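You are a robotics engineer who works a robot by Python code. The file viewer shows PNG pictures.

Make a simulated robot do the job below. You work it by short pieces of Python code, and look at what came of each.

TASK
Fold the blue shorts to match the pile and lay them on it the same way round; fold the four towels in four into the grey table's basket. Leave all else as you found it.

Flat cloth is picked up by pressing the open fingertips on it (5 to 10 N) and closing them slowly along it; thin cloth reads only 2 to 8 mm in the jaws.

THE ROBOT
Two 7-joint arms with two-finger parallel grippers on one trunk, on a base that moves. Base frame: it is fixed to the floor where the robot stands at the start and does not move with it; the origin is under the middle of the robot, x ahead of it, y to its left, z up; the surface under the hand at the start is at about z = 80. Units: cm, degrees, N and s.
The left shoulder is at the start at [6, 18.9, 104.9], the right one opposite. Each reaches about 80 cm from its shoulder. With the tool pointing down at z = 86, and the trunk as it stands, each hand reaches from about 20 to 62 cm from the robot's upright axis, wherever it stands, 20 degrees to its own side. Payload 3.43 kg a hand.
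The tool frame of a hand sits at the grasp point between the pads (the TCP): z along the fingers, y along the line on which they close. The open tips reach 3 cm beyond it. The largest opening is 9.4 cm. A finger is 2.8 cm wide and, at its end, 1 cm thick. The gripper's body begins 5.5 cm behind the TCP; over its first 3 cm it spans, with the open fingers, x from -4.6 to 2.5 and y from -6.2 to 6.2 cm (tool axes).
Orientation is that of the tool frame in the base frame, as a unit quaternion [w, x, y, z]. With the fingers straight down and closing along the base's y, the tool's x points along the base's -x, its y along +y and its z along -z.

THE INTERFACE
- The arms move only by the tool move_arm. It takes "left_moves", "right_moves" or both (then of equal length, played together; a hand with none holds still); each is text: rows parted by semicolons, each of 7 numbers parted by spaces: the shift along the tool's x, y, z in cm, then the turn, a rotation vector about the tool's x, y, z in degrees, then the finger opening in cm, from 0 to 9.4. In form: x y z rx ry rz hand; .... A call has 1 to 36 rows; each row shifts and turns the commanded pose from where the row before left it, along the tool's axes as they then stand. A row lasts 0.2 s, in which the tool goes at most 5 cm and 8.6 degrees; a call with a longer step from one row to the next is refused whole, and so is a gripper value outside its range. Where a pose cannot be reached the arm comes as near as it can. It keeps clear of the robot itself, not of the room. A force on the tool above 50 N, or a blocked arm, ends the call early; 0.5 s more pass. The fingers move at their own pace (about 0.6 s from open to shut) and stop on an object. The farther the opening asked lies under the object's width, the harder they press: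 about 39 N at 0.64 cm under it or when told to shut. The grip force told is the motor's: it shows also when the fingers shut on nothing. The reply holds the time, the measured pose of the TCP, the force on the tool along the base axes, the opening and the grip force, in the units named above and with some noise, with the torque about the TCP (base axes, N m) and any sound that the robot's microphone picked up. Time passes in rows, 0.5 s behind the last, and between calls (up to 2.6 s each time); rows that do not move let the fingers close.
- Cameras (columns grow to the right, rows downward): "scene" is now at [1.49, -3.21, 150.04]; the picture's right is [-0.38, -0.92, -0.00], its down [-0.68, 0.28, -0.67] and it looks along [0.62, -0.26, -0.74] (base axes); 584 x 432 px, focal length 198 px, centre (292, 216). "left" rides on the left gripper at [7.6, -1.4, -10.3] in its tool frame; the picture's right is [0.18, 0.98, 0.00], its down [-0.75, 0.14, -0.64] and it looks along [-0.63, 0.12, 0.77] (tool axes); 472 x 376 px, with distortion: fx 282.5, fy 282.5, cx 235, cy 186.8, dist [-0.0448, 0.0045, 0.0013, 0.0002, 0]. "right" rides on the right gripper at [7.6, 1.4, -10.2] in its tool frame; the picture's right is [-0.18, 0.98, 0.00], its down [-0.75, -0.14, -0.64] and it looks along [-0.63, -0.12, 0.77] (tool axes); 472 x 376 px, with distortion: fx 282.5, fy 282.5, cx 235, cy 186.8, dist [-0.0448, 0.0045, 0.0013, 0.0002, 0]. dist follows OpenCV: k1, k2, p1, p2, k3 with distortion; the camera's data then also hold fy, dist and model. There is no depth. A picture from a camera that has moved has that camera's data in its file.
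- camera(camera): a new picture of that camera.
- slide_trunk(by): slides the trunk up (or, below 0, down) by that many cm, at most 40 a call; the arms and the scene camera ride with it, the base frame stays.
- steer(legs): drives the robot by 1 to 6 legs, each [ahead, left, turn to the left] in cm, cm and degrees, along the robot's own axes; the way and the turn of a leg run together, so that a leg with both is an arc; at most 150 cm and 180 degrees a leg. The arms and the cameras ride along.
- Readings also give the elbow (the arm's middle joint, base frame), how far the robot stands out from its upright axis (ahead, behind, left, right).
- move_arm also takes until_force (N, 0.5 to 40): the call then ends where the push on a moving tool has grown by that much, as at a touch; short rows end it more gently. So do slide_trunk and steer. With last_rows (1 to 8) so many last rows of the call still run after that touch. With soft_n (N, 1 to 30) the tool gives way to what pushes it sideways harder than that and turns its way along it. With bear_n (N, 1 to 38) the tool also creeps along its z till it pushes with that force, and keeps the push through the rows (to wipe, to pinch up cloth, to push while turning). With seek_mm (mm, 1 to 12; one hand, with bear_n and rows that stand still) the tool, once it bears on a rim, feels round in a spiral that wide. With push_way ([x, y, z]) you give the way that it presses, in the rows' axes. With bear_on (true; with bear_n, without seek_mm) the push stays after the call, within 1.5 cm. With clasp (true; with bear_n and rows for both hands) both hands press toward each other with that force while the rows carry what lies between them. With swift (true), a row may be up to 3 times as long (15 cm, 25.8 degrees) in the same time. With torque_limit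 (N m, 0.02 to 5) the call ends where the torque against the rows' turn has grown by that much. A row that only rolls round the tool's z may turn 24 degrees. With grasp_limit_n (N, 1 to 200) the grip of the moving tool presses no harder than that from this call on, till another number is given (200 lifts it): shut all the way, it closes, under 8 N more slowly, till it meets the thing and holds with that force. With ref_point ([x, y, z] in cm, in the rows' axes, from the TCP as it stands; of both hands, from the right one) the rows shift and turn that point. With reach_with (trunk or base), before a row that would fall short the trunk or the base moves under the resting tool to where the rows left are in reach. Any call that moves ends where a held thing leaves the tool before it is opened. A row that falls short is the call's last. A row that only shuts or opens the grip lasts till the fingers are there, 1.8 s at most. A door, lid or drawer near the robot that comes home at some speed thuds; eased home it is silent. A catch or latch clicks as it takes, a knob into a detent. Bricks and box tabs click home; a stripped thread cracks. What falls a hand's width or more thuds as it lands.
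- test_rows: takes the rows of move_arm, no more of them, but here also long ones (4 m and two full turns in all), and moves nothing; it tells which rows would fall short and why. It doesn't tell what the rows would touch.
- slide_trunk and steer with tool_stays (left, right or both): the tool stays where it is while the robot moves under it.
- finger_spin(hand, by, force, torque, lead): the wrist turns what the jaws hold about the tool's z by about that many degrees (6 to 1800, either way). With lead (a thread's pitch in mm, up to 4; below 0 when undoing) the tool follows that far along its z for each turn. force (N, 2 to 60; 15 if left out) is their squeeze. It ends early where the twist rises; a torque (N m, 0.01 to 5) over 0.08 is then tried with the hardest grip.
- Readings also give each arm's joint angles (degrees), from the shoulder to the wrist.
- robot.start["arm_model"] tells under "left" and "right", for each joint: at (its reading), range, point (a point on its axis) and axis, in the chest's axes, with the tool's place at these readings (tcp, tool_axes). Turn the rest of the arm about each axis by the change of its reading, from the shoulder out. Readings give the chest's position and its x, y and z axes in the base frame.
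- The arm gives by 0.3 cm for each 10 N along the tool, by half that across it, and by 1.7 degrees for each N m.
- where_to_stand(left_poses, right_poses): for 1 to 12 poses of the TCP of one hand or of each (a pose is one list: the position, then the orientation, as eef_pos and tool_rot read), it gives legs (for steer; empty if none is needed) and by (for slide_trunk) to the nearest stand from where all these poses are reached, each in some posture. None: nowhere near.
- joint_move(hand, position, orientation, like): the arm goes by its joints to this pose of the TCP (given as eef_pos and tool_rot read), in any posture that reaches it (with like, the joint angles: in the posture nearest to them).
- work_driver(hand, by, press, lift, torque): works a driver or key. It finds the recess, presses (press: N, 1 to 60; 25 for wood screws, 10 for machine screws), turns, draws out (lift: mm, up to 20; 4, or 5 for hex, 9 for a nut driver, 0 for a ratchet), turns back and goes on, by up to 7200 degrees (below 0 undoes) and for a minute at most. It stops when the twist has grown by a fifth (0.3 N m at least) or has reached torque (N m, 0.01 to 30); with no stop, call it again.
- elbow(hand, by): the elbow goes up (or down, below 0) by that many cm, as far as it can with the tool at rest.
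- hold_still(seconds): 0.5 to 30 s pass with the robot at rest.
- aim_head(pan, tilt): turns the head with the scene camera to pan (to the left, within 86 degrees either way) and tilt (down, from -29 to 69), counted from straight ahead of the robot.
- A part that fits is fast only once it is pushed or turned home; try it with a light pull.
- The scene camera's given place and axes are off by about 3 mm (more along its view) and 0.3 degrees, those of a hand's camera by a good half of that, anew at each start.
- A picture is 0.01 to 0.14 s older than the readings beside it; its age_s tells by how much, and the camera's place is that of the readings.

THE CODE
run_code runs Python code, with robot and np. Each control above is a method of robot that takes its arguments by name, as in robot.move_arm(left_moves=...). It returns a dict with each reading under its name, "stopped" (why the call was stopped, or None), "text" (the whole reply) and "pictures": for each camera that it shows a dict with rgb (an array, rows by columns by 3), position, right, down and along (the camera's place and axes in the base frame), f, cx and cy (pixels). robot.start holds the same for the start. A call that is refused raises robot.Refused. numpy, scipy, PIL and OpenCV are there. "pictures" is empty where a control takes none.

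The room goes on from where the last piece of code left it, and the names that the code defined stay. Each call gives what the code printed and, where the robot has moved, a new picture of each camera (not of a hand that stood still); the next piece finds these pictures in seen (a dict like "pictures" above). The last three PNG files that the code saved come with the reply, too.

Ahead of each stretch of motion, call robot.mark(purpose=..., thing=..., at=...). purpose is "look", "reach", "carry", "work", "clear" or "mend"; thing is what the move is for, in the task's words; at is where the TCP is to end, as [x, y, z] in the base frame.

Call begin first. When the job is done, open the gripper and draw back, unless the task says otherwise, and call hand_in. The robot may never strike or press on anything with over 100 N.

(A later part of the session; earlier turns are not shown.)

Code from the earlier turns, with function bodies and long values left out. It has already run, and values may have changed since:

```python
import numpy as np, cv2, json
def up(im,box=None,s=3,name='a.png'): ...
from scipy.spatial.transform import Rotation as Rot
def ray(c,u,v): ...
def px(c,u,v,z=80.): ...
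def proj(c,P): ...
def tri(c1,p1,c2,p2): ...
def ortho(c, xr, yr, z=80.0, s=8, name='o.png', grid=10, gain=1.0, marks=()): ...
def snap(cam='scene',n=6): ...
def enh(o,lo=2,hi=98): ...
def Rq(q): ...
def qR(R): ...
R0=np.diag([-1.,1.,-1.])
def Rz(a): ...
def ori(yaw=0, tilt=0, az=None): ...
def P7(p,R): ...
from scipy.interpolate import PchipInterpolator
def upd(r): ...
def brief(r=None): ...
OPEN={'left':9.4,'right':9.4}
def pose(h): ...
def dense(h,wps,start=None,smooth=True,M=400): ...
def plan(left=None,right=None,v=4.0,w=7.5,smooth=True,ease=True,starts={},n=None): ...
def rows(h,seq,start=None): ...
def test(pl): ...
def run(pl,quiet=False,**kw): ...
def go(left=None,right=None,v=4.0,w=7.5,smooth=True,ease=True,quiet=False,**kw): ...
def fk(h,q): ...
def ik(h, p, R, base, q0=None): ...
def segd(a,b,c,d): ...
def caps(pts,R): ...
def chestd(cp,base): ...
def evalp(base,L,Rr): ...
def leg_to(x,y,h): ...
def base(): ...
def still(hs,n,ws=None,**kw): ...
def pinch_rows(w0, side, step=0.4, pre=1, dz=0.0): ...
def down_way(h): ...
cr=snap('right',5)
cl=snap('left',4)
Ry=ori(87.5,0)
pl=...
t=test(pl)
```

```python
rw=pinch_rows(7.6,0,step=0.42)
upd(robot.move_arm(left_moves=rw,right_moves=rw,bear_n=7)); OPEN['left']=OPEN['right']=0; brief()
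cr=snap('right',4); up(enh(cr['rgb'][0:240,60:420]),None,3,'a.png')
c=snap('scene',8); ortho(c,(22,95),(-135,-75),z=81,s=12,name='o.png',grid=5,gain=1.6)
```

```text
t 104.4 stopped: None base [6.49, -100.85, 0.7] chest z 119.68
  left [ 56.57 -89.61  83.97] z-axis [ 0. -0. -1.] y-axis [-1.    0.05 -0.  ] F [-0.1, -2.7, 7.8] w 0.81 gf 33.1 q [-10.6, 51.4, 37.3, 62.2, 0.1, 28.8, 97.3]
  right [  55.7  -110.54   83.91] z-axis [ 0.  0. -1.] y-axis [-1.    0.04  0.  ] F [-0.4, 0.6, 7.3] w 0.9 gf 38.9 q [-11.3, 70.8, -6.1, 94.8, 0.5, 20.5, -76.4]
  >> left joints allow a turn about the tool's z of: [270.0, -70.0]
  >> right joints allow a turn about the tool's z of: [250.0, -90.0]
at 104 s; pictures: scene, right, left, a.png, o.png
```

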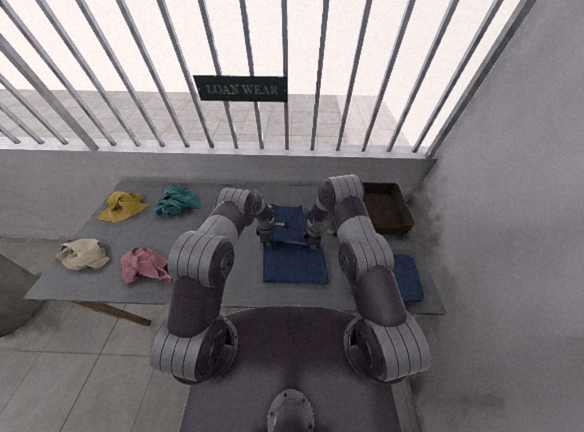

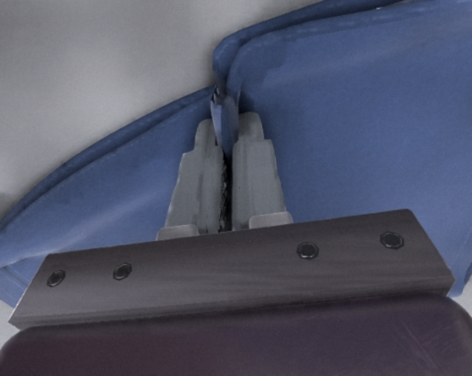

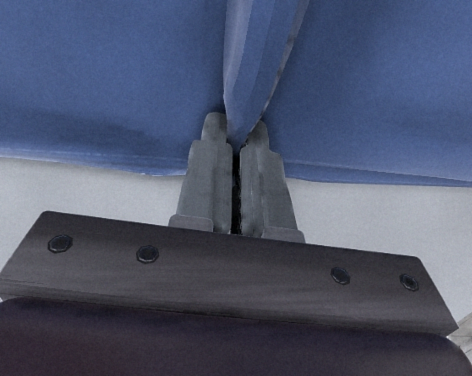

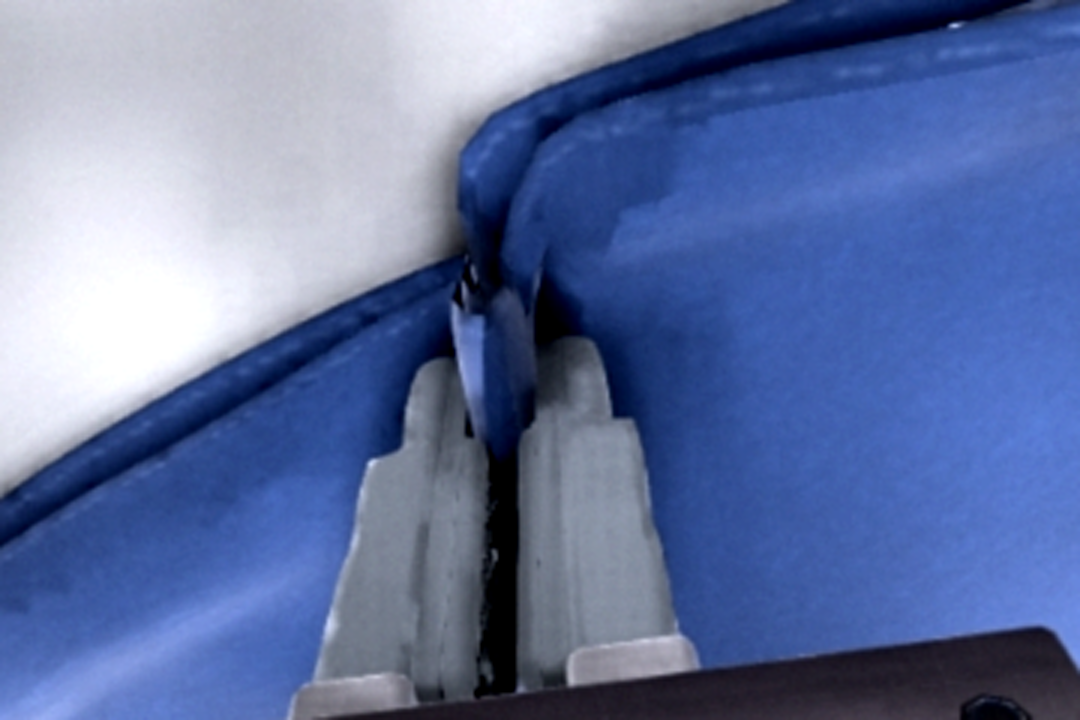

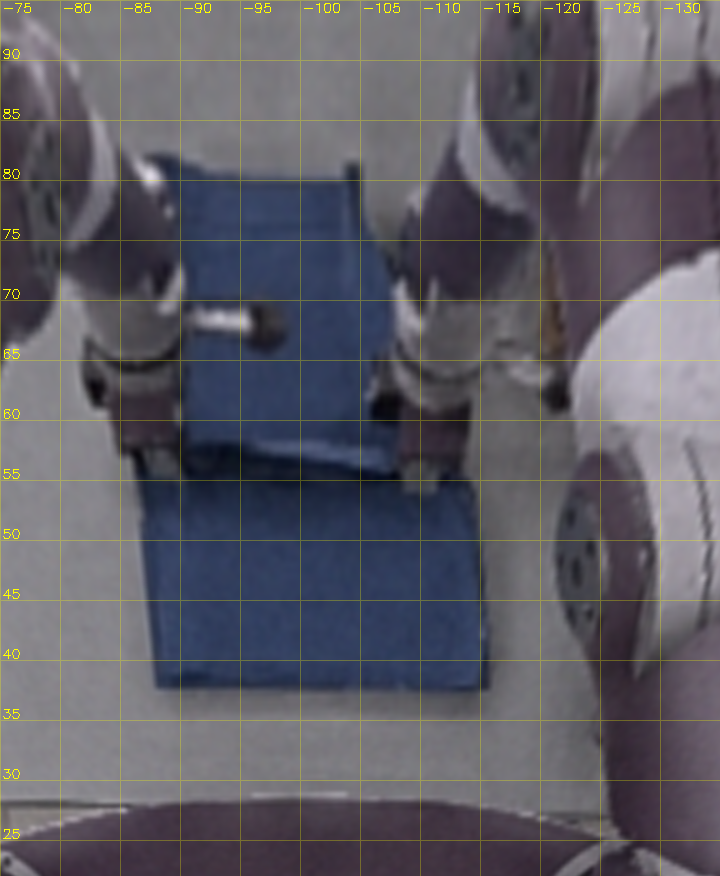

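```python
robot.mark(purpose="work",thing="fold the blue shorts across",at=[55,-110.6,112.5])
pl=plan(left=[([56.5,-89.5,92],ori(87.5,3,0)),([55.8,-89.4,112.5],ori(88.5,28,0))],right=[([55.7,-110.6,92],ori(87.5,3,0)),([55.3,-110.7,112.5],ori(88.5,28,0))],v=3,w=5)
t=test(pl); print(t)
if t.startswith('every'):
    run(pl)
    c=snap('scene',8); up(enh(c['rgb'][150:320,200:400],1,90),None,5,'a.png')
```

```text
every row is in reach
t 107.7 stopped: None base [6.49, -100.84, 0.7] chest z 119.67
  left [ 55.73 -89.31 112.19] z-axis [ 0.47  0.   -0.89] y-axis [-0.88  0.03 -0.47] F [0.1, -3.0, -1.0] w 0.74 gf 30.1 q [-13.3, -2.5, 40.5, 94.0, -16.5, 21.6, 115.3]
  right [  55.17 -110.65  112.22] z-axis [ 0.47 -0.   -0.88] y-axis [-0.88  0.03 -0.47] F [0.8, 2.8, -1.8] w 0.81 gf 34.7 q [-14.9, 22.5, -7.7, 124.9, -29.4, 15.0, -45.9]
  >> left joints allow a turn about the tool's z of: [290.0, -60.0]
  >> right joints allow a turn about the tool's z of: [220.0, -120.0]
at 108 s; pictures: scene, right, left, a.png
```

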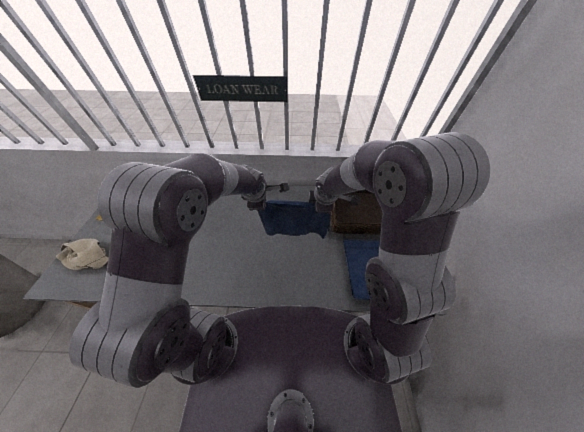

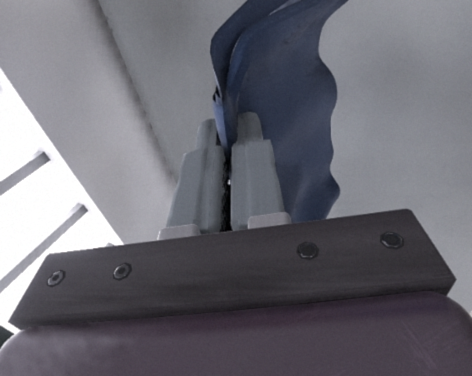

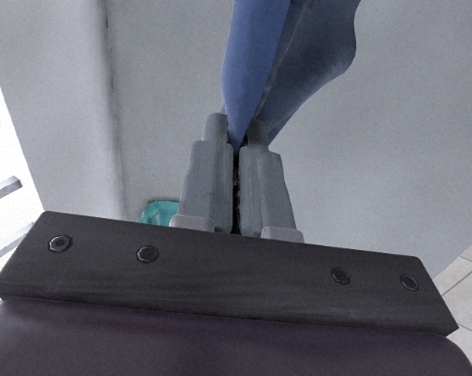

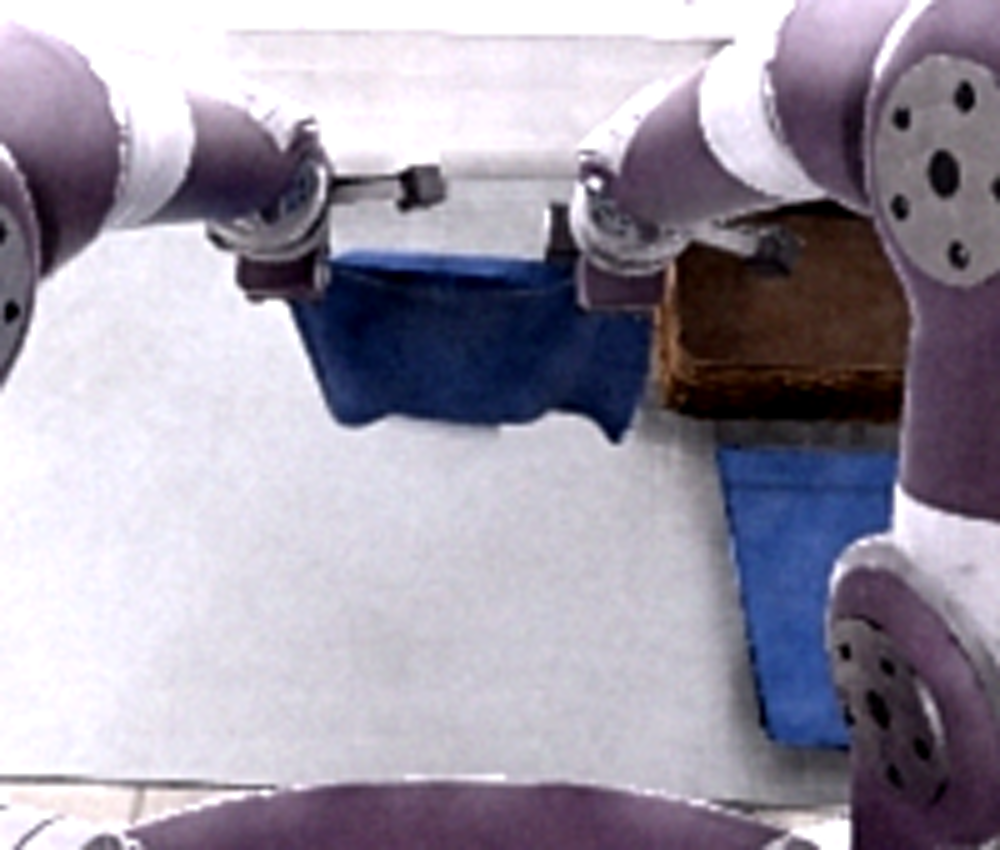

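```python
def tcp(tip,R): return np.array(tip,float)-3*R[:,2]
for x0 in (-4,-8,-12):
  for cz in (110,119.7):
    b=[x0,-139,-0.8,cz]; out=[]
    for tx,tz,tl in ((58.5,109,30),(50,100,32),(34.5,83.8,40)):
        R=ori(89,tl,0)
        a=ik('left',tcp([tx,-128.6,tz],R),R,b); d=ik('right',tcp([tx,-149.9,tz],R),R,b)
        out.append((round(float(a[1]),1),a[0][[2,4,5]].round().tolist(),round(float(d[1]),1)))
    print(x0,cz,out)
```

```text
-4 110 [(0.0, [15.0, -8.0, 41.0], 0.0), (0.0, [49.0, -20.0, 21.0], 0.0), (0.0, [68.0, 26.0, -40.0], 0.0)]
-4 119.7 [(0.0, [27.0, -12.0, 27.0], 0.0), (0.0, [17.0, 58.0, -8.0], 0.0), (0.0, [77.0, 22.0, -50.0], 0.0)]
-8 110 [(0.0, [10.0, -7.0, 47.0], 0.0), (0.0, [40.0, -17.0, 22.0], 0.0), (0.0, [64.0, 24.0, -36.0], 0.0)]
-8 119.7 [(0.0, [19.0, -9.0, 32.0], 0.0), (0.0, [-1.0, 84.0, -6.0], 0.0), (0.0, [71.0, 20.0, -45.0], 0.0)]
-12 110 [(0.0, [1.0, -6.0, 55.0], 0.1), (0.0, [30.0, -14.0, 25.0], 0.0), (0.0, [61.0, 24.0, -31.0], 0.0)]
-12 119.7 [(0.0, [11.0, -7.0, 39.0], 0.0), (0.0, [-4.0, 132.0, -8.0], 0.0), (0.0, [66.0, 19.0, -40.0], 0.0)]
at 108 s; pictures: none, as the robot has not moved
```

```python
robot.mark(purpose="carry",thing="the folded blue shorts to the pile",at=[43,-148,112.3])
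upd(robot.steer(legs=[leg_to(-6,-138,0)])); brief()
c=snap('scene',8); ortho(c,(22,95),(-170,-110),z=82.4,s=12,name='o.png',grid=5,gain=1.6)
cr=snap('right',3); cl=snap('left',3)
ortho(cr,(22,70),(-165,-115),z=82.4,s=14,name='b.png',grid=5,gain=1.3)
ortho(cl,(22,70),(-165,-115),z=82.4,s=14,name='c.png',grid=5,gain=1.3)
```

```text
t 111.0 stopped: None base [-5.94, -138.13, -0.4] chest z 119.68
  left [  43.21 -127.6   112.2 ] z-axis [ 0.47 -0.01 -0.89] y-axis [-0.88  0.04 -0.47] F [0.5, -3.2, -1.1] w 0.74 gf 30.2 q [-13.3, -2.5, 40.5, 94.1, -16.5, 21.5, 115.3]
  right [  42.32 -148.88  112.19] z-axis [ 0.47 -0.01 -0.88] y-axis [-0.88  0.04 -0.47] F [1.0, 2.6, -1.5] w 0.81 gf 35.3 q [-14.9, 22.5, -7.7, 125.0, -29.7, 14.8, -45.6]
at 112 s; pictures: scene, right, left, o.png, b.png, c.png
```

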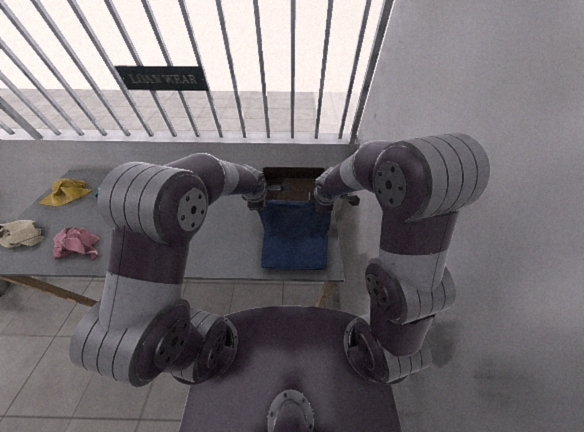

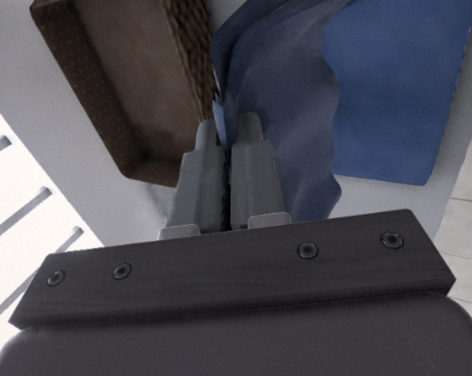

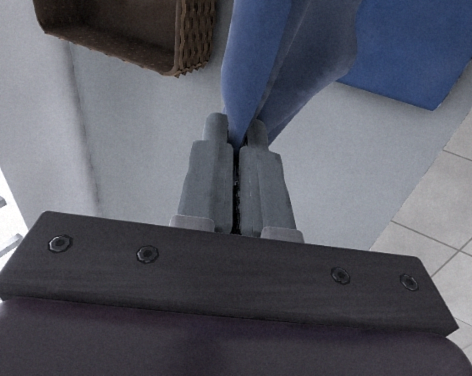

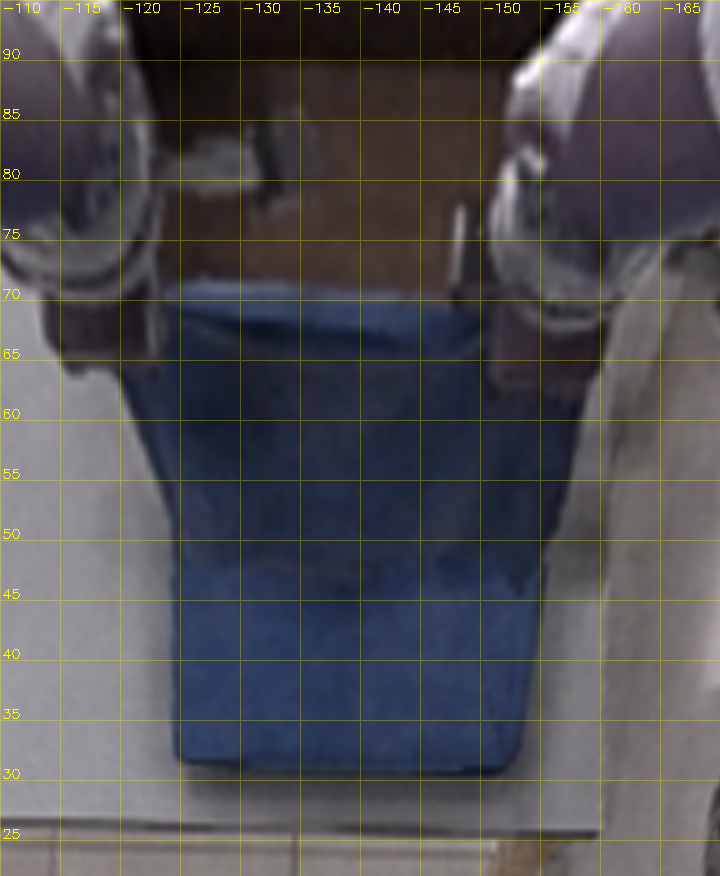

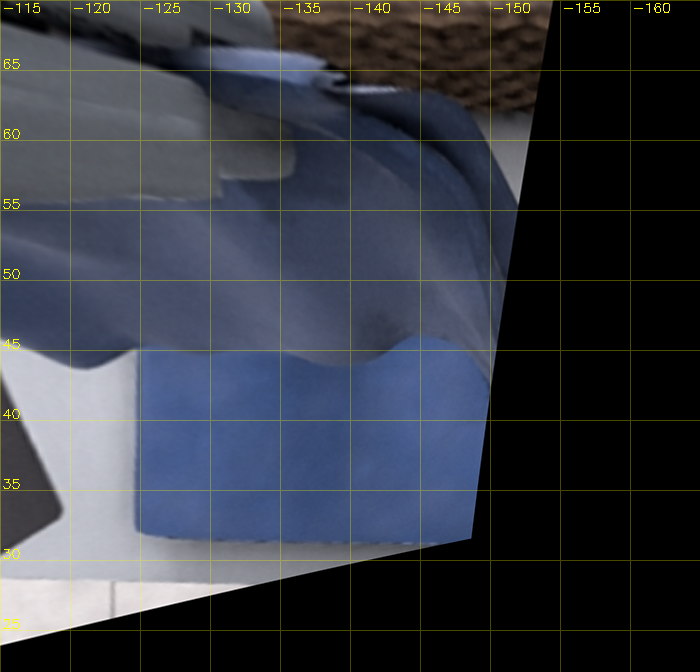

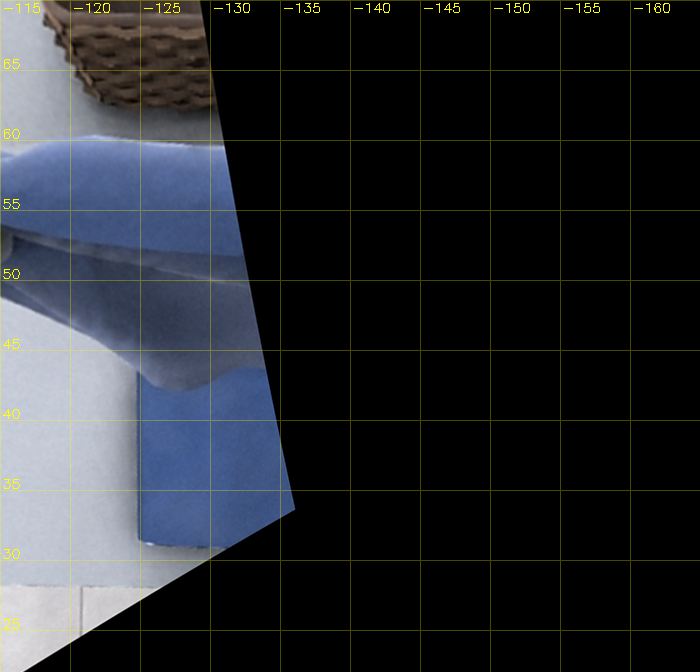

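```python
robot.mark(purpose="carry",thing="lay the blue shorts on the pile",at=[32.6,-149.3,86.8])
path=[(53,110.3,29),(61.3,109.6,30),(60.5,106.8,30),(56.5,103.6,31),(53,99.6,32),(47,95,34),(40.5,89.5,37),(36,85.8,39),(34.4,84.5,40)]
def lay(path,yl,yr,yaw=89,dxl=0.2,dxr=-0.2):
    L=[];Rr=[]
    for x,z,tl in path:
        R=ori(yaw,tl,0); L.append((tcp([x+dxl,yl,z],R),R)); Rr.append((tcp([x+dxr,yr,z],R),R))
    return L,Rr
L,Rr=lay(path,-128.1,-149.3)
pl=plan(left=L,right=Rr,v=2.2,w=4); print(len(pl['left']),test(pl))
```

```text
27 left hand would fall short: row 20, 21, 22, 23, 24, 25, 26, 27 (row 20: joint 3, 7 at its end (1 is at the shoulder); short by 0.5 cm and 0.0 degrees; another posture of the arm reaches the last pose; with reach_with the robot looks for a place from which the rows are in reach)
at 112 s; pictures: scene
```

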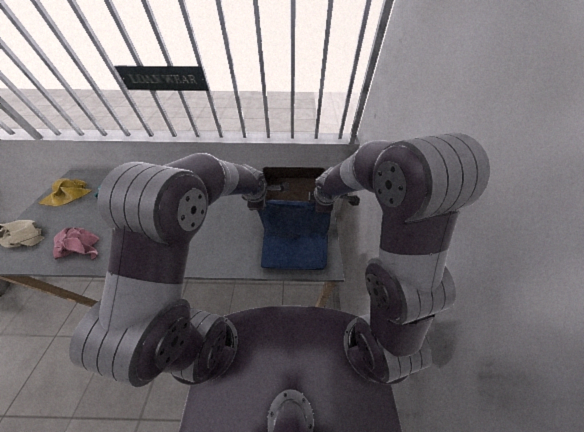

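```python
def lay2(path,yl,yr,azl,azr,ts=1.0,yaw=89,dxl=0.2,dxr=-0.2):
    L=[];Rr=[]; n=len(path)
    for i,(x,z,tl) in enumerate(path):
        f=min(1,i/3); tl=29+(tl-29)*ts
        R=ori(yaw,tl,azl*f); L.append((tcp([x+dxl,yl,z],R),R)); R=ori(yaw,tl,azr*f); Rr.append((tcp([x+dxr,yr,z],R),R))
    return L,Rr
for azl,ts in ((0,-0.8),(0,-1.5),(-10,0),(-15,0.5),(-15,1),(-20,1),(-25,1)):
    L,Rr=lay2(path,-128.1,-149.3,azl,0,ts)
    pl=plan(left=L,right=Rr,v=2.2,w=4); print(azl,ts,test(pl)[:200])
```

```text
0 -0.8 left hand would fall short: row 26 (row 26: joint 3, 7 at its end (1 is at the shoulder); short by 1.2 cm and 0.0 degrees; another posture of the arm reaches the last pose; with reach_with the robot l
0 -1.5 every row is in reach
-10 0 every row is in reach
-15 0.5 left hand would fall short: row 24, 26 (row 24: joint 3, 5 at its end (1 is at the shoulder); short by 1.2 cm and 1.0 degrees; another posture of the arm reaches the last pose; with reach_with the rob
-15 1 left hand would fall short: row 23, 24, 25, 26 (row 23: joint 3, 5 at its end (1 is at the shoulder); short by 1.2 cm and 1.0 degrees; another posture of the arm reaches the last pose; with reach_with
-20 1 left hand would fall short: row 26 (row 26: joint 3, 5 at its end (1 is at the shoulder); short by 2.2 cm and 1.0 degrees; another posture of the arm reaches the last pose; with reach_with the robot l
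-25 1 every row is in reach
at 113 s; pictures: scene
```

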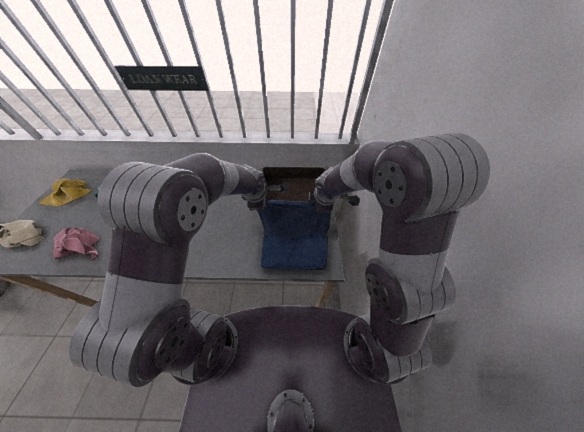

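```python
L,Rr=lay2(path,-128.1,-149.3,-10,0,0)
pl=plan(left=L[:6],right=Rr[:6],v=2.2,w=4); run(pl)
c=snap('scene',10); up(enh(c['rgb'][150:300,220:370],1,90),None,6,'a.png')
cr=snap('right',3); up(enh(cr['rgb'][0:260]),None,2,'b.png')
```

```text
t 117.7 stopped: None base [-5.94, -138.14, -0.4] chest z 119.52
  left [  45.8  -127.82   97.54] z-axis [ 0.48 -0.09 -0.88] y-axis [-0.88 -0.   -0.48] F [0.3, -3.1, -0.8] w 0.74 gf 29.8 q [-10.3, 20.5, 42.6, 91.1, 1.2, -3.4, 98.2]
  right [  45.38 -149.31   97.52] z-axis [ 0.48  0.   -0.88] y-axis [-0.88  0.02 -0.48] F [0.8, 2.4, -0.8] w 0.81 gf 35.0 q [-12.7, 13.7, 55.0, 82.1, -81.4, 5.9, 3.5]
  >> left joints allow a turn about the tool's z of: [270.0, -230.0]
  >> right joints allow a turn about the tool's z of: [230.0, -240.0]
at 118 s; pictures: scene, right, left, a.png, b.png
```

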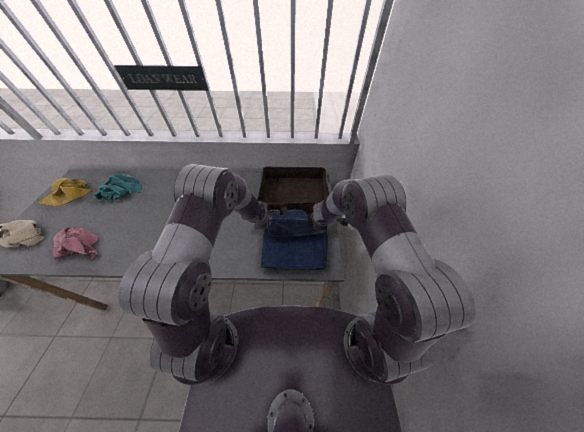

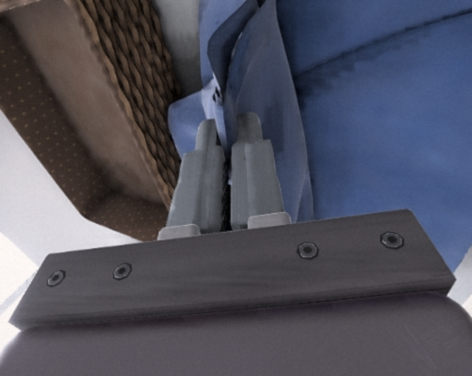

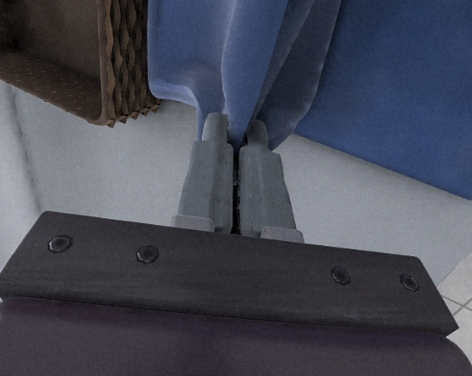

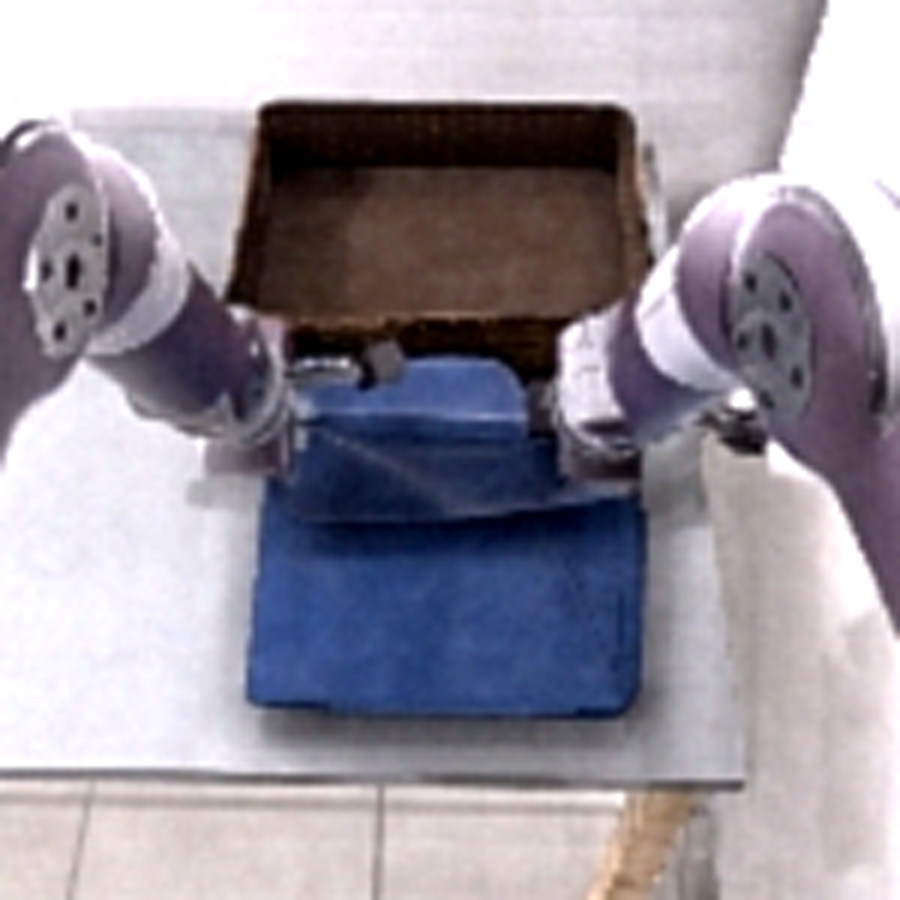

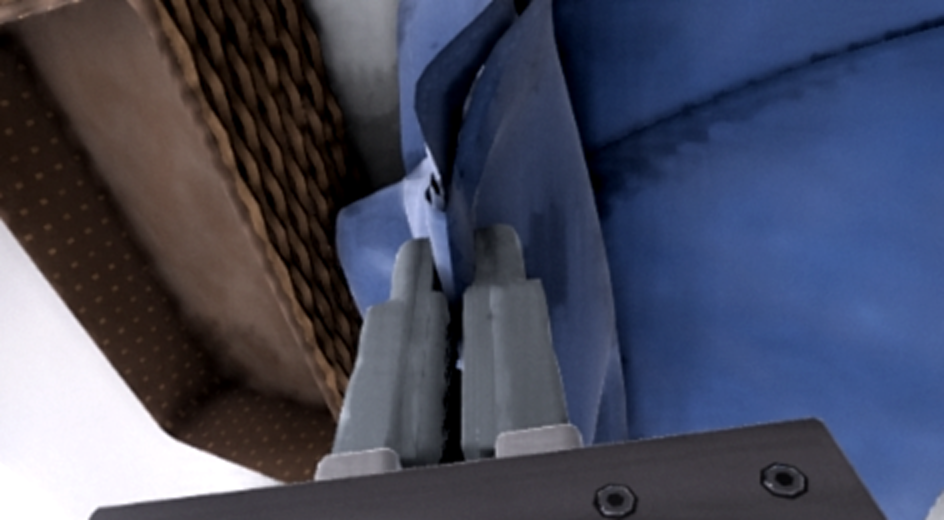

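```python
pl=plan(left=L[6:],right=Rr[6:],v=2.0,w=4); t=test(pl); print(t)
if t.startswith('every'):
    run(pl)
    c=snap('scene',10); up(enh(c['rgb'][150:300,220:370],1,90),None,6,'a.png'); ortho(c,(22,70),(-165,-115),z=83.3,s=16,name='o.png',grid=5,gain=1.6)
```

```text
every row is in reach
t 120.3 stopped: None base [-5.94, -138.14, -0.4] chest z 119.41
  left [  33.3  -127.89   87.37] z-axis [ 0.49 -0.09 -0.87] y-axis [-0.87 -0.   -0.49] F [3.8, -2.4, 5.2] w 0.78 gf 31.6 q [-16.0, 22.7, 60.6, 100.7, 5.2, -33.6, 100.1]
  right [  32.91 -149.21   87.4 ] z-axis [ 0.5  -0.   -0.87] y-axis [-0.87  0.02 -0.5 ] F [4.0, 2.4, 3.4] w 0.84 gf 35.7 q [-19.7, -1.6, 94.2, 76.4, -150.6, 19.8, 80.0]
  >> left joints allow a turn about the tool's z of: [270.0, -70.0]
  >> right joints allow a turn about the tool's z of: [90.0, -260.0]
at 120 s; pictures: scene, right, left, a.png, o.png
```

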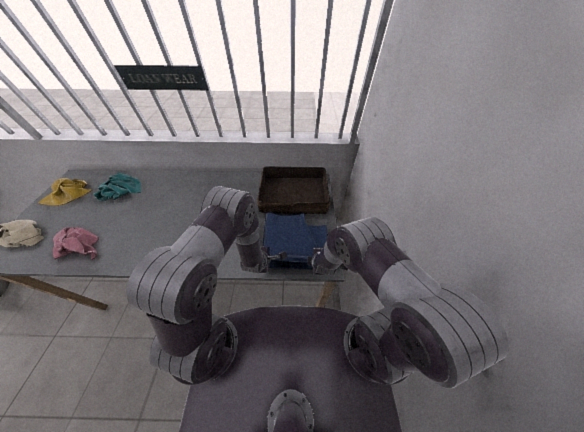

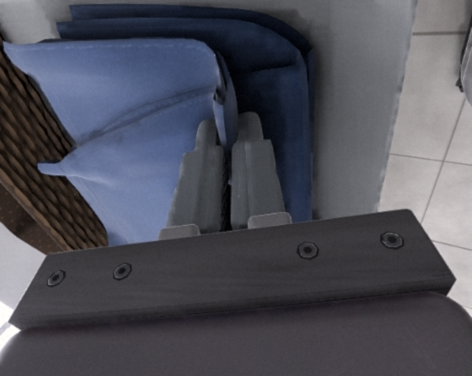

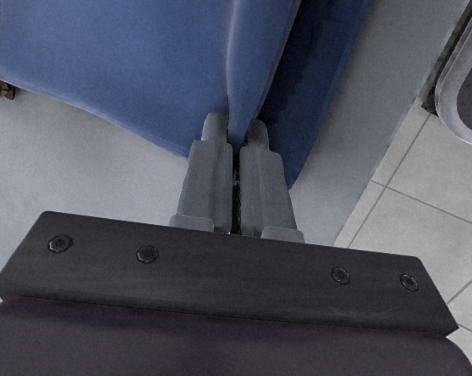

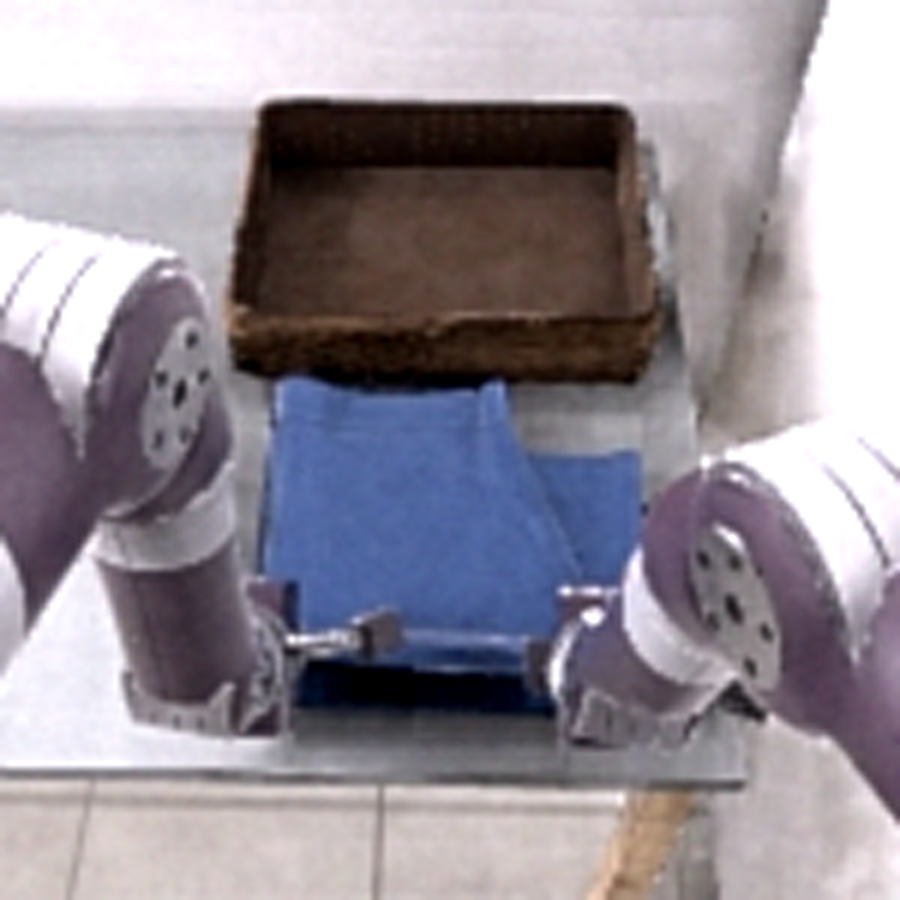

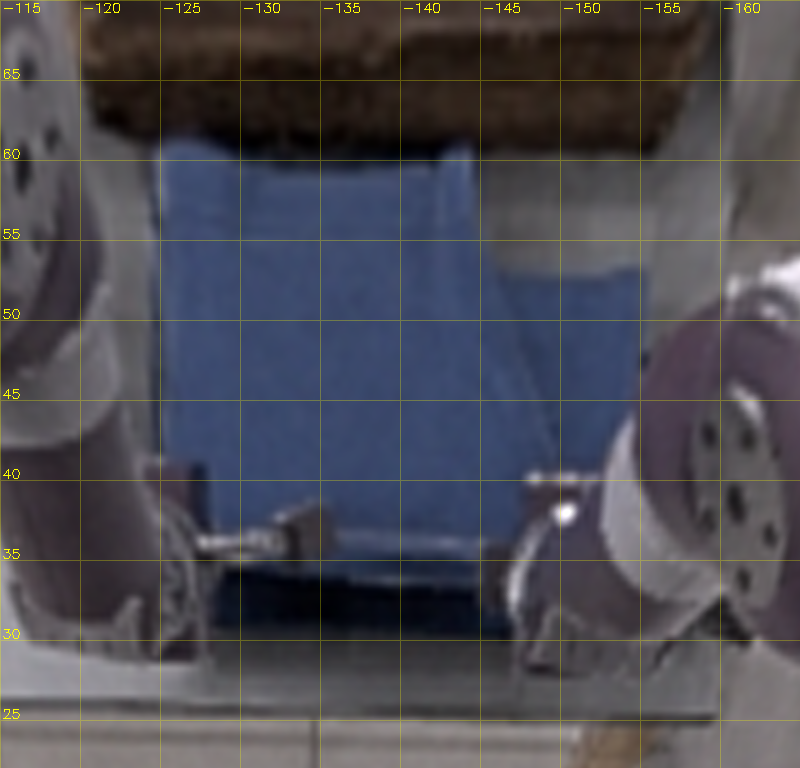

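```python
robot.mark(purpose="clear",thing="the blue shorts on the pile",at=[33,-149.2,88.6])
a={}
for h in('left','right'):
    p,R=pose(h); q=p+np.array([-0.6,0,0.5])
    a[h]=[(p+[-0.3,0,0.3],R,0),(q,R,0),(q-R[:,1]*0.4,R,1.7),(q-R[:,1]*0.8,R,2.5),(q-R[:,1]*1.2,R,3.3),(q-R[:,1]*1.2,R,3.3)]
print(test(a)); run(a)
```

```text
every row is in reach
t 122.3 stopped: None base [-5.94, -138.14, -0.4] chest z 120.04
  left [  33.7  -127.85   88.19] z-axis [ 0.48 -0.08 -0.87] y-axis [-0.88 -0.01 -0.48] F [0.0, -1.4, 0.0] w 3.32 gf 0.1 q [-16.0, 20.4, 63.2, 97.9, 6.5, -30.6, 99.1]
  right [  33.26 -149.38   88.22] z-axis [ 0.49 -0.   -0.87] y-axis [-0.87  0.02 -0.49] F [0.3, 1.1, -0.2] w 3.25 gf 0.3 q [-18.9, 2.6, 88.0, 80.1, -153.4, 20.6, 82.1]
  >> left joints allow a turn about the tool's z of: [270.0, -70.0]
  >> right joints allow a turn about the tool's z of: [100.0, -260.0]
at 122 s; pictures: scene, right, left
```

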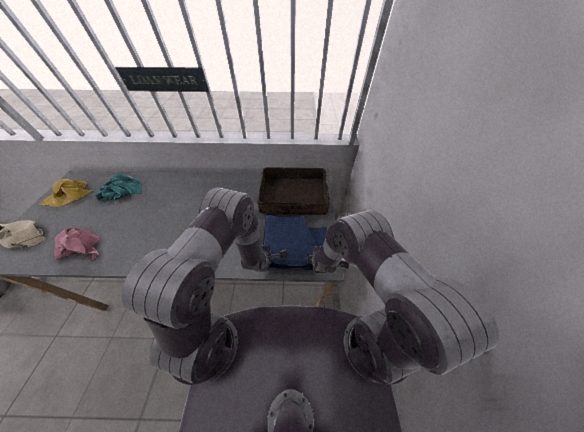

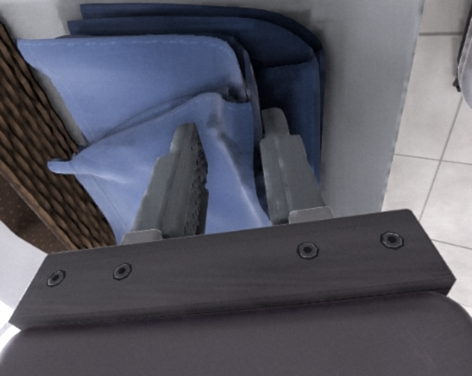

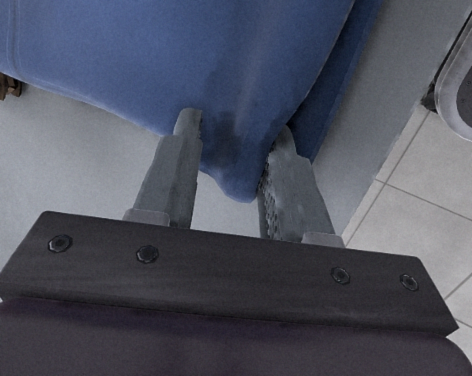

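```python
pL,RL_=pose('left'); pR,RR_=pose('right')
Lw=[(pL+[-3.2,0,0.9],RL_,3.3),(pL+[-3.8,0.5,6],ori(86,20,-10),3.3),([36,-118,103],ori(45,5,0),4),([38,-112,106],ori(0,0),5)]
Rw=[(pR+[-3.2,0,0.9],RR_,3.3),(pR+[-3.8,0,6],ori(86,20,0),3.3),([36,-156,103],ori(45,6,-15),4),([38,-160,106],ori(0,0),5)]
pl=plan(left=Lw,right=Rw,v=4,w=8); t=test(pl); print(t)
if t.startswith('every'):
    run(pl)
    c=snap('scene',10); up(enh(c['rgb'][150:300,220:370],1,90),None,6,'a.png'); ortho(c,(22,70),(-165,-115),z=84.5,s=16,name='o.png',grid=5,gain=1.6)
```

```text
left hand would fall short: row 6, 7, 8, 9, 10, 11 (row 6: the arm can't take that pose from this posture; short by 0.9 cm and 2.0 degrees; another posture of the arm reaches the last pose; with reach_with the robot looks for a place from which the rows are in reach)
at 122 s; pictures: scene
```

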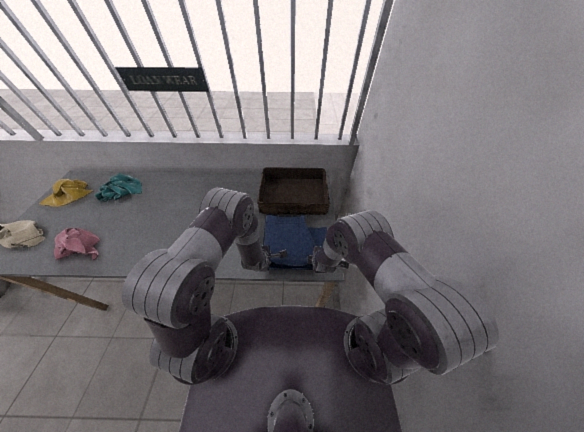

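```python
def shoulder(h):
    b=base(); return np.array([b[0],b[1],b[3]])+Rz(b[2])@np.array([5.88,19.0 if h=='left' else -18.77,0])
def azi(h,p):
    s=shoulder(h); return np.degrees(np.arctan2(p[1]-s[1],p[0]-s[0]))
def inpl(h,p,yaw,tilt,w=None): return (np.array(p,float),ori(yaw,tilt,azi(h,p)),w)
Lw=[(pL+[-3.2,0,0.9],RL_,3.3),inpl('left',pL+[-3.8,0.3,6],86,22,3.3),inpl('left',[36,-120,103],45,5,4),inpl('left',[38,-114,106],0,0,5)]
pl=plan(left=Lw,right=Rw,v=4,w=8); t=test(pl); print(t)
if t.startswith('every'):
    run(pl)
    c=snap('scene',10); up(enh(c['rgb'][150:300,220:370],1,90),None,6,'a.png'); ortho(c,(22,70),(-165,-115),z=84.5,s=16,name='o.png',grid=5,gain=1.6)
```

```text
left hand would fall short: row 6, 7, 8, 9, 10, 11 (row 6: the arm can't take that pose from this posture; short by 0.7 cm and 2.0 degrees; another posture of the arm reaches the last pose; with reach_with the robot looks for a place from which the rows are in reach)
at 122 s; pictures: scene
```

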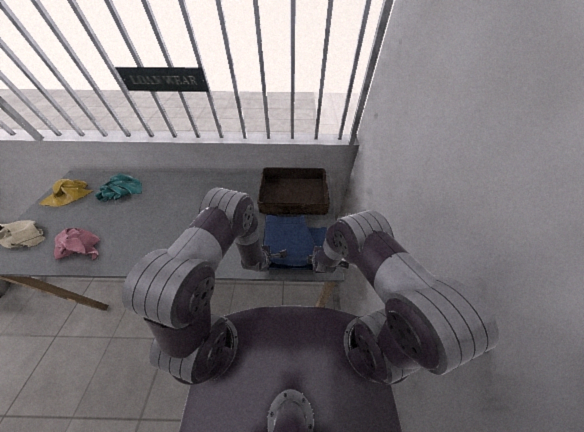

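```python
def dec(R):
    z=R[:,2]; t=np.degrees(np.arccos(np.clip(-z[2],-1,1))); az=np.arctan2(z[1],z[0])
    sw=ori(0,t,np.degrees(az))@R0.T; M=sw.T@R@R0.T
    return np.array([np.degrees(np.arctan2(M[1,0],M[0,0])),t*np.cos(az),t*np.sin(az)])
def comp(a): return ori(a[0],np.hypot(a[1],a[2]),np.degrees(np.arctan2(a[2],a[1])))
def plan(left=None,right=None,v=4.0,w=7.5,smooth=True,ease=True,starts={},n=None):
    D={}
    for h,x in(('left',left),('right',right)):
        if not x: continue
        ps,rs,ws=dense(h,x,starts.get(h)); A=np.array([dec(R) for R in rs.as_matrix()]); A[:,0]=np.degrees(np.unwrap(np.radians(A[:,0])))
        D[h]=(ps,rs,ws,A)
    K=max(len(d[0]) for d in D.values()); assert all(len(d[0])==K for d in D.values())
    seg=np.zeros(K-1)
    for ps,rs,ws,A in D.values():
        seg=np.maximum(seg,np.maximum(np.linalg.norm(np.diff(ps,axis=0),axis=1)/v,np.degrees((rs[:-1].inv()*rs[1:]).magnitude())/w))
    seg=np.maximum(seg,0.3); T=np.r_[0,np.cumsum(seg)]
    M=500; tt=np.linspace(0,T[-1],M); F={}; cost=np.zeros(M-1)
    for h,(ps,rs,ws,A) in D.items():
        X=np.c_[ps,A]
        f=PchipInterpolator(T,X) if smooth and K>2 else (lambda t,X=X: np.stack([np.interp(t,T,X[:,i]) for i in range(6)],-1))
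        F[h]=(f,ws); a=f(tt); b=Rot.from_matrix(np.array([comp(x) for x in a[:,3:]]))
        cost=np.maximum(cost,np.maximum(np.linalg.norm(np.diff(a[:,:3],axis=0),axis=1)/v,np.degrees((b[:-1].inv()*b[1:]).magnitude())/w))
    C=np.r_[0,np.cumsum(cost+1e-6)]
    N=n or max(1,int(np.ceil(C[-1]+(1.0 if ease and C[-1]>1 else 0))))
    st=np.ones(N)
    if ease and N>2: st[0]=st[-1]=0.5
    s=np.cumsum(st)/st.sum()*C[-1]; t=np.clip(np.interp(s,C,tt),0,T[-1])
    return {h:[(f(x)[:3],comp(f(x)[3:]),float(np.interp(x,T,ws))) for x in t] for h,(f,ws) in F.items()}
print(dec(ori(50,20,-30)))
def tryrun(pl,**kw):
    t=test(pl)
    if t.startswith('every'): run(pl,**kw); return True
    print(t); return False
pl=plan(left=Lw,right=Rw,v=4,w=8)
if tryrun(pl):
    c=snap('scene',10); up(enh(c['rgb'][150:300,220:370],1,90),None,6,'a.png'); ortho(c,(22,70),(-165,-115),z=84.5,s=16,name='o.png',grid=5,gain=1.6)
```

```text
[ 50.          17.32050808 -10.        ]
left hand would fall short: row 6, 7, 8, 9, 10, 12 (row 6: the arm can't take that pose from this posture; short by 1.9 cm and 6.0 degrees; another posture of the arm reaches the last pose; with reach_with the robot looks for a place from which the rows are in reach)
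at 122 s; pictures: scene
```

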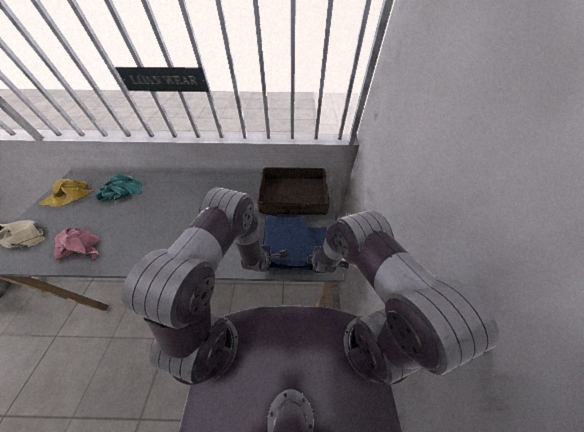

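```python
V={}
V['a']=[(pL+[-3.2,0,0.9],RL_,3.3),inpl('left',pL+[-3.0,0.3,6],86,28,3.3),inpl('left',[42,-122,104],45,25,4),inpl('left',[44,-114,108],0,10,5)]
V['b']=[(pL+[-3.2,0,0.9],RL_,3.3),inpl('left',pL+[-3.8,0.3,6],86,24,3.3),inpl('left',[38,-127,103],45,15,4),inpl('left',[42,-124,108],0,5,5)]
V['c']=[(pL+[-3.2,0,0.9],RL_,3.3),inpl('left',pL+[-3.8,0.3,6],86,28,3.3),inpl('left',[36,-120,103],45,28,4),inpl('left',[44,-114,106],0,20,5)]
for k,x in V.items():
    for v in (4,3): print(k,v,test(plan(left=x,right=Rw,v=v,w=8))[:170])
```

```text
a 4 left hand would fall short: row 9, 10, 11, 12, 13, 14 (row 9: the arm can't take that pose from this posture; short by 0.9 cm and 4.0 degrees; another posture of the arm 
a 3 left hand would fall short: row 10, 11, 12, 13, 14 (row 10: the arm can't take that pose from this posture; short by 0.8 cm and 3.0 degrees; another posture of the arm re
b 4 left hand would fall short: row 7, 8, 9, 10, 11, 12, 13, 14 (row 7: the arm can't take that pose from this posture; short by 0.5 cm and 2.0 degrees; another posture of th
b 3 left hand would fall short: row 8, 9, 10, 11, 12, 13, 14, 15 (row 8: the arm can't take that pose from this posture; short by 0.6 cm and 2.0 degrees; another posture of t
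c 4 left hand would fall short: row 13, 15 (row 13: the arm can't take that pose from this posture; short by 1.7 cm and 8.0 degrees; another posture of the arm reaches the la
c 3 left hand would fall short: row 14, 16 (row 14: the arm can't take that pose from this posture; short by 1.6 cm and 7.0 degrees; another posture of the arm reaches the la
at 122 s; pictures: scene
```

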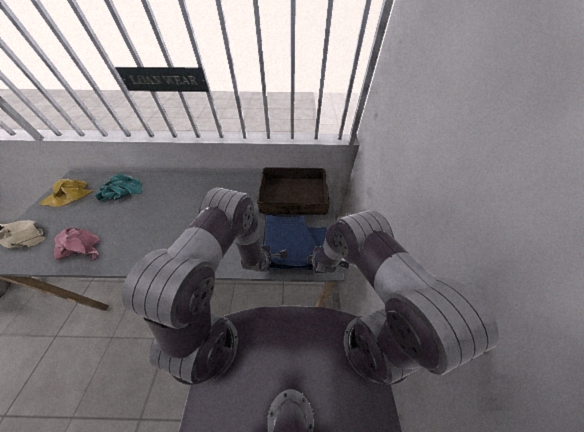

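```python
pl=plan(left=Lw,right=Rw,v=4,w=8); run(pl)
c=snap('scene',10); up(enh(c['rgb'][150:300,220:370],1,90),None,6,'a.png'); ortho(c,(22,70),(-165,-115),z=84.5,s=16,name='o.png',grid=5,gain=1.6)
```

```text
t 125.4 stopped: None base [-5.94, -138.14, -0.4] chest z 119.68
  left [  32.21 -124.68   99.45] z-axis [ 0.21 -0.06 -0.98] y-axis [-0.92  0.34 -0.22] F [0.0, -0.4, 0.3] w 3.6 gf 0.1 q [-8.0, 36.0, -10.6, 143.5, -59.6, -2.3, 138.0]
  right [  33.19 -152.76  100.52] z-axis [ 0.17 -0.02 -0.98] y-axis [-0.89  0.43 -0.16] F [0.1, 0.5, 0.0] w 3.56 gf 0.0 q [-9.4, 23.5, 10.9, 127.5, -17.0, 8.8, -38.9]
  >> left hand out of reach, approached as far as the arm can: row 6 (row 6: the arm can't take that pose from this posture; short by 1.9 cm and 6.0 degrees)
  >> left joints allow a turn about the tool's z of: [360.0, -50.0]
  >> right joints allow a turn about the tool's z of: [220.0, -140.0]
at 125 s; pictures: scene, right, left, a.png, o.png
```

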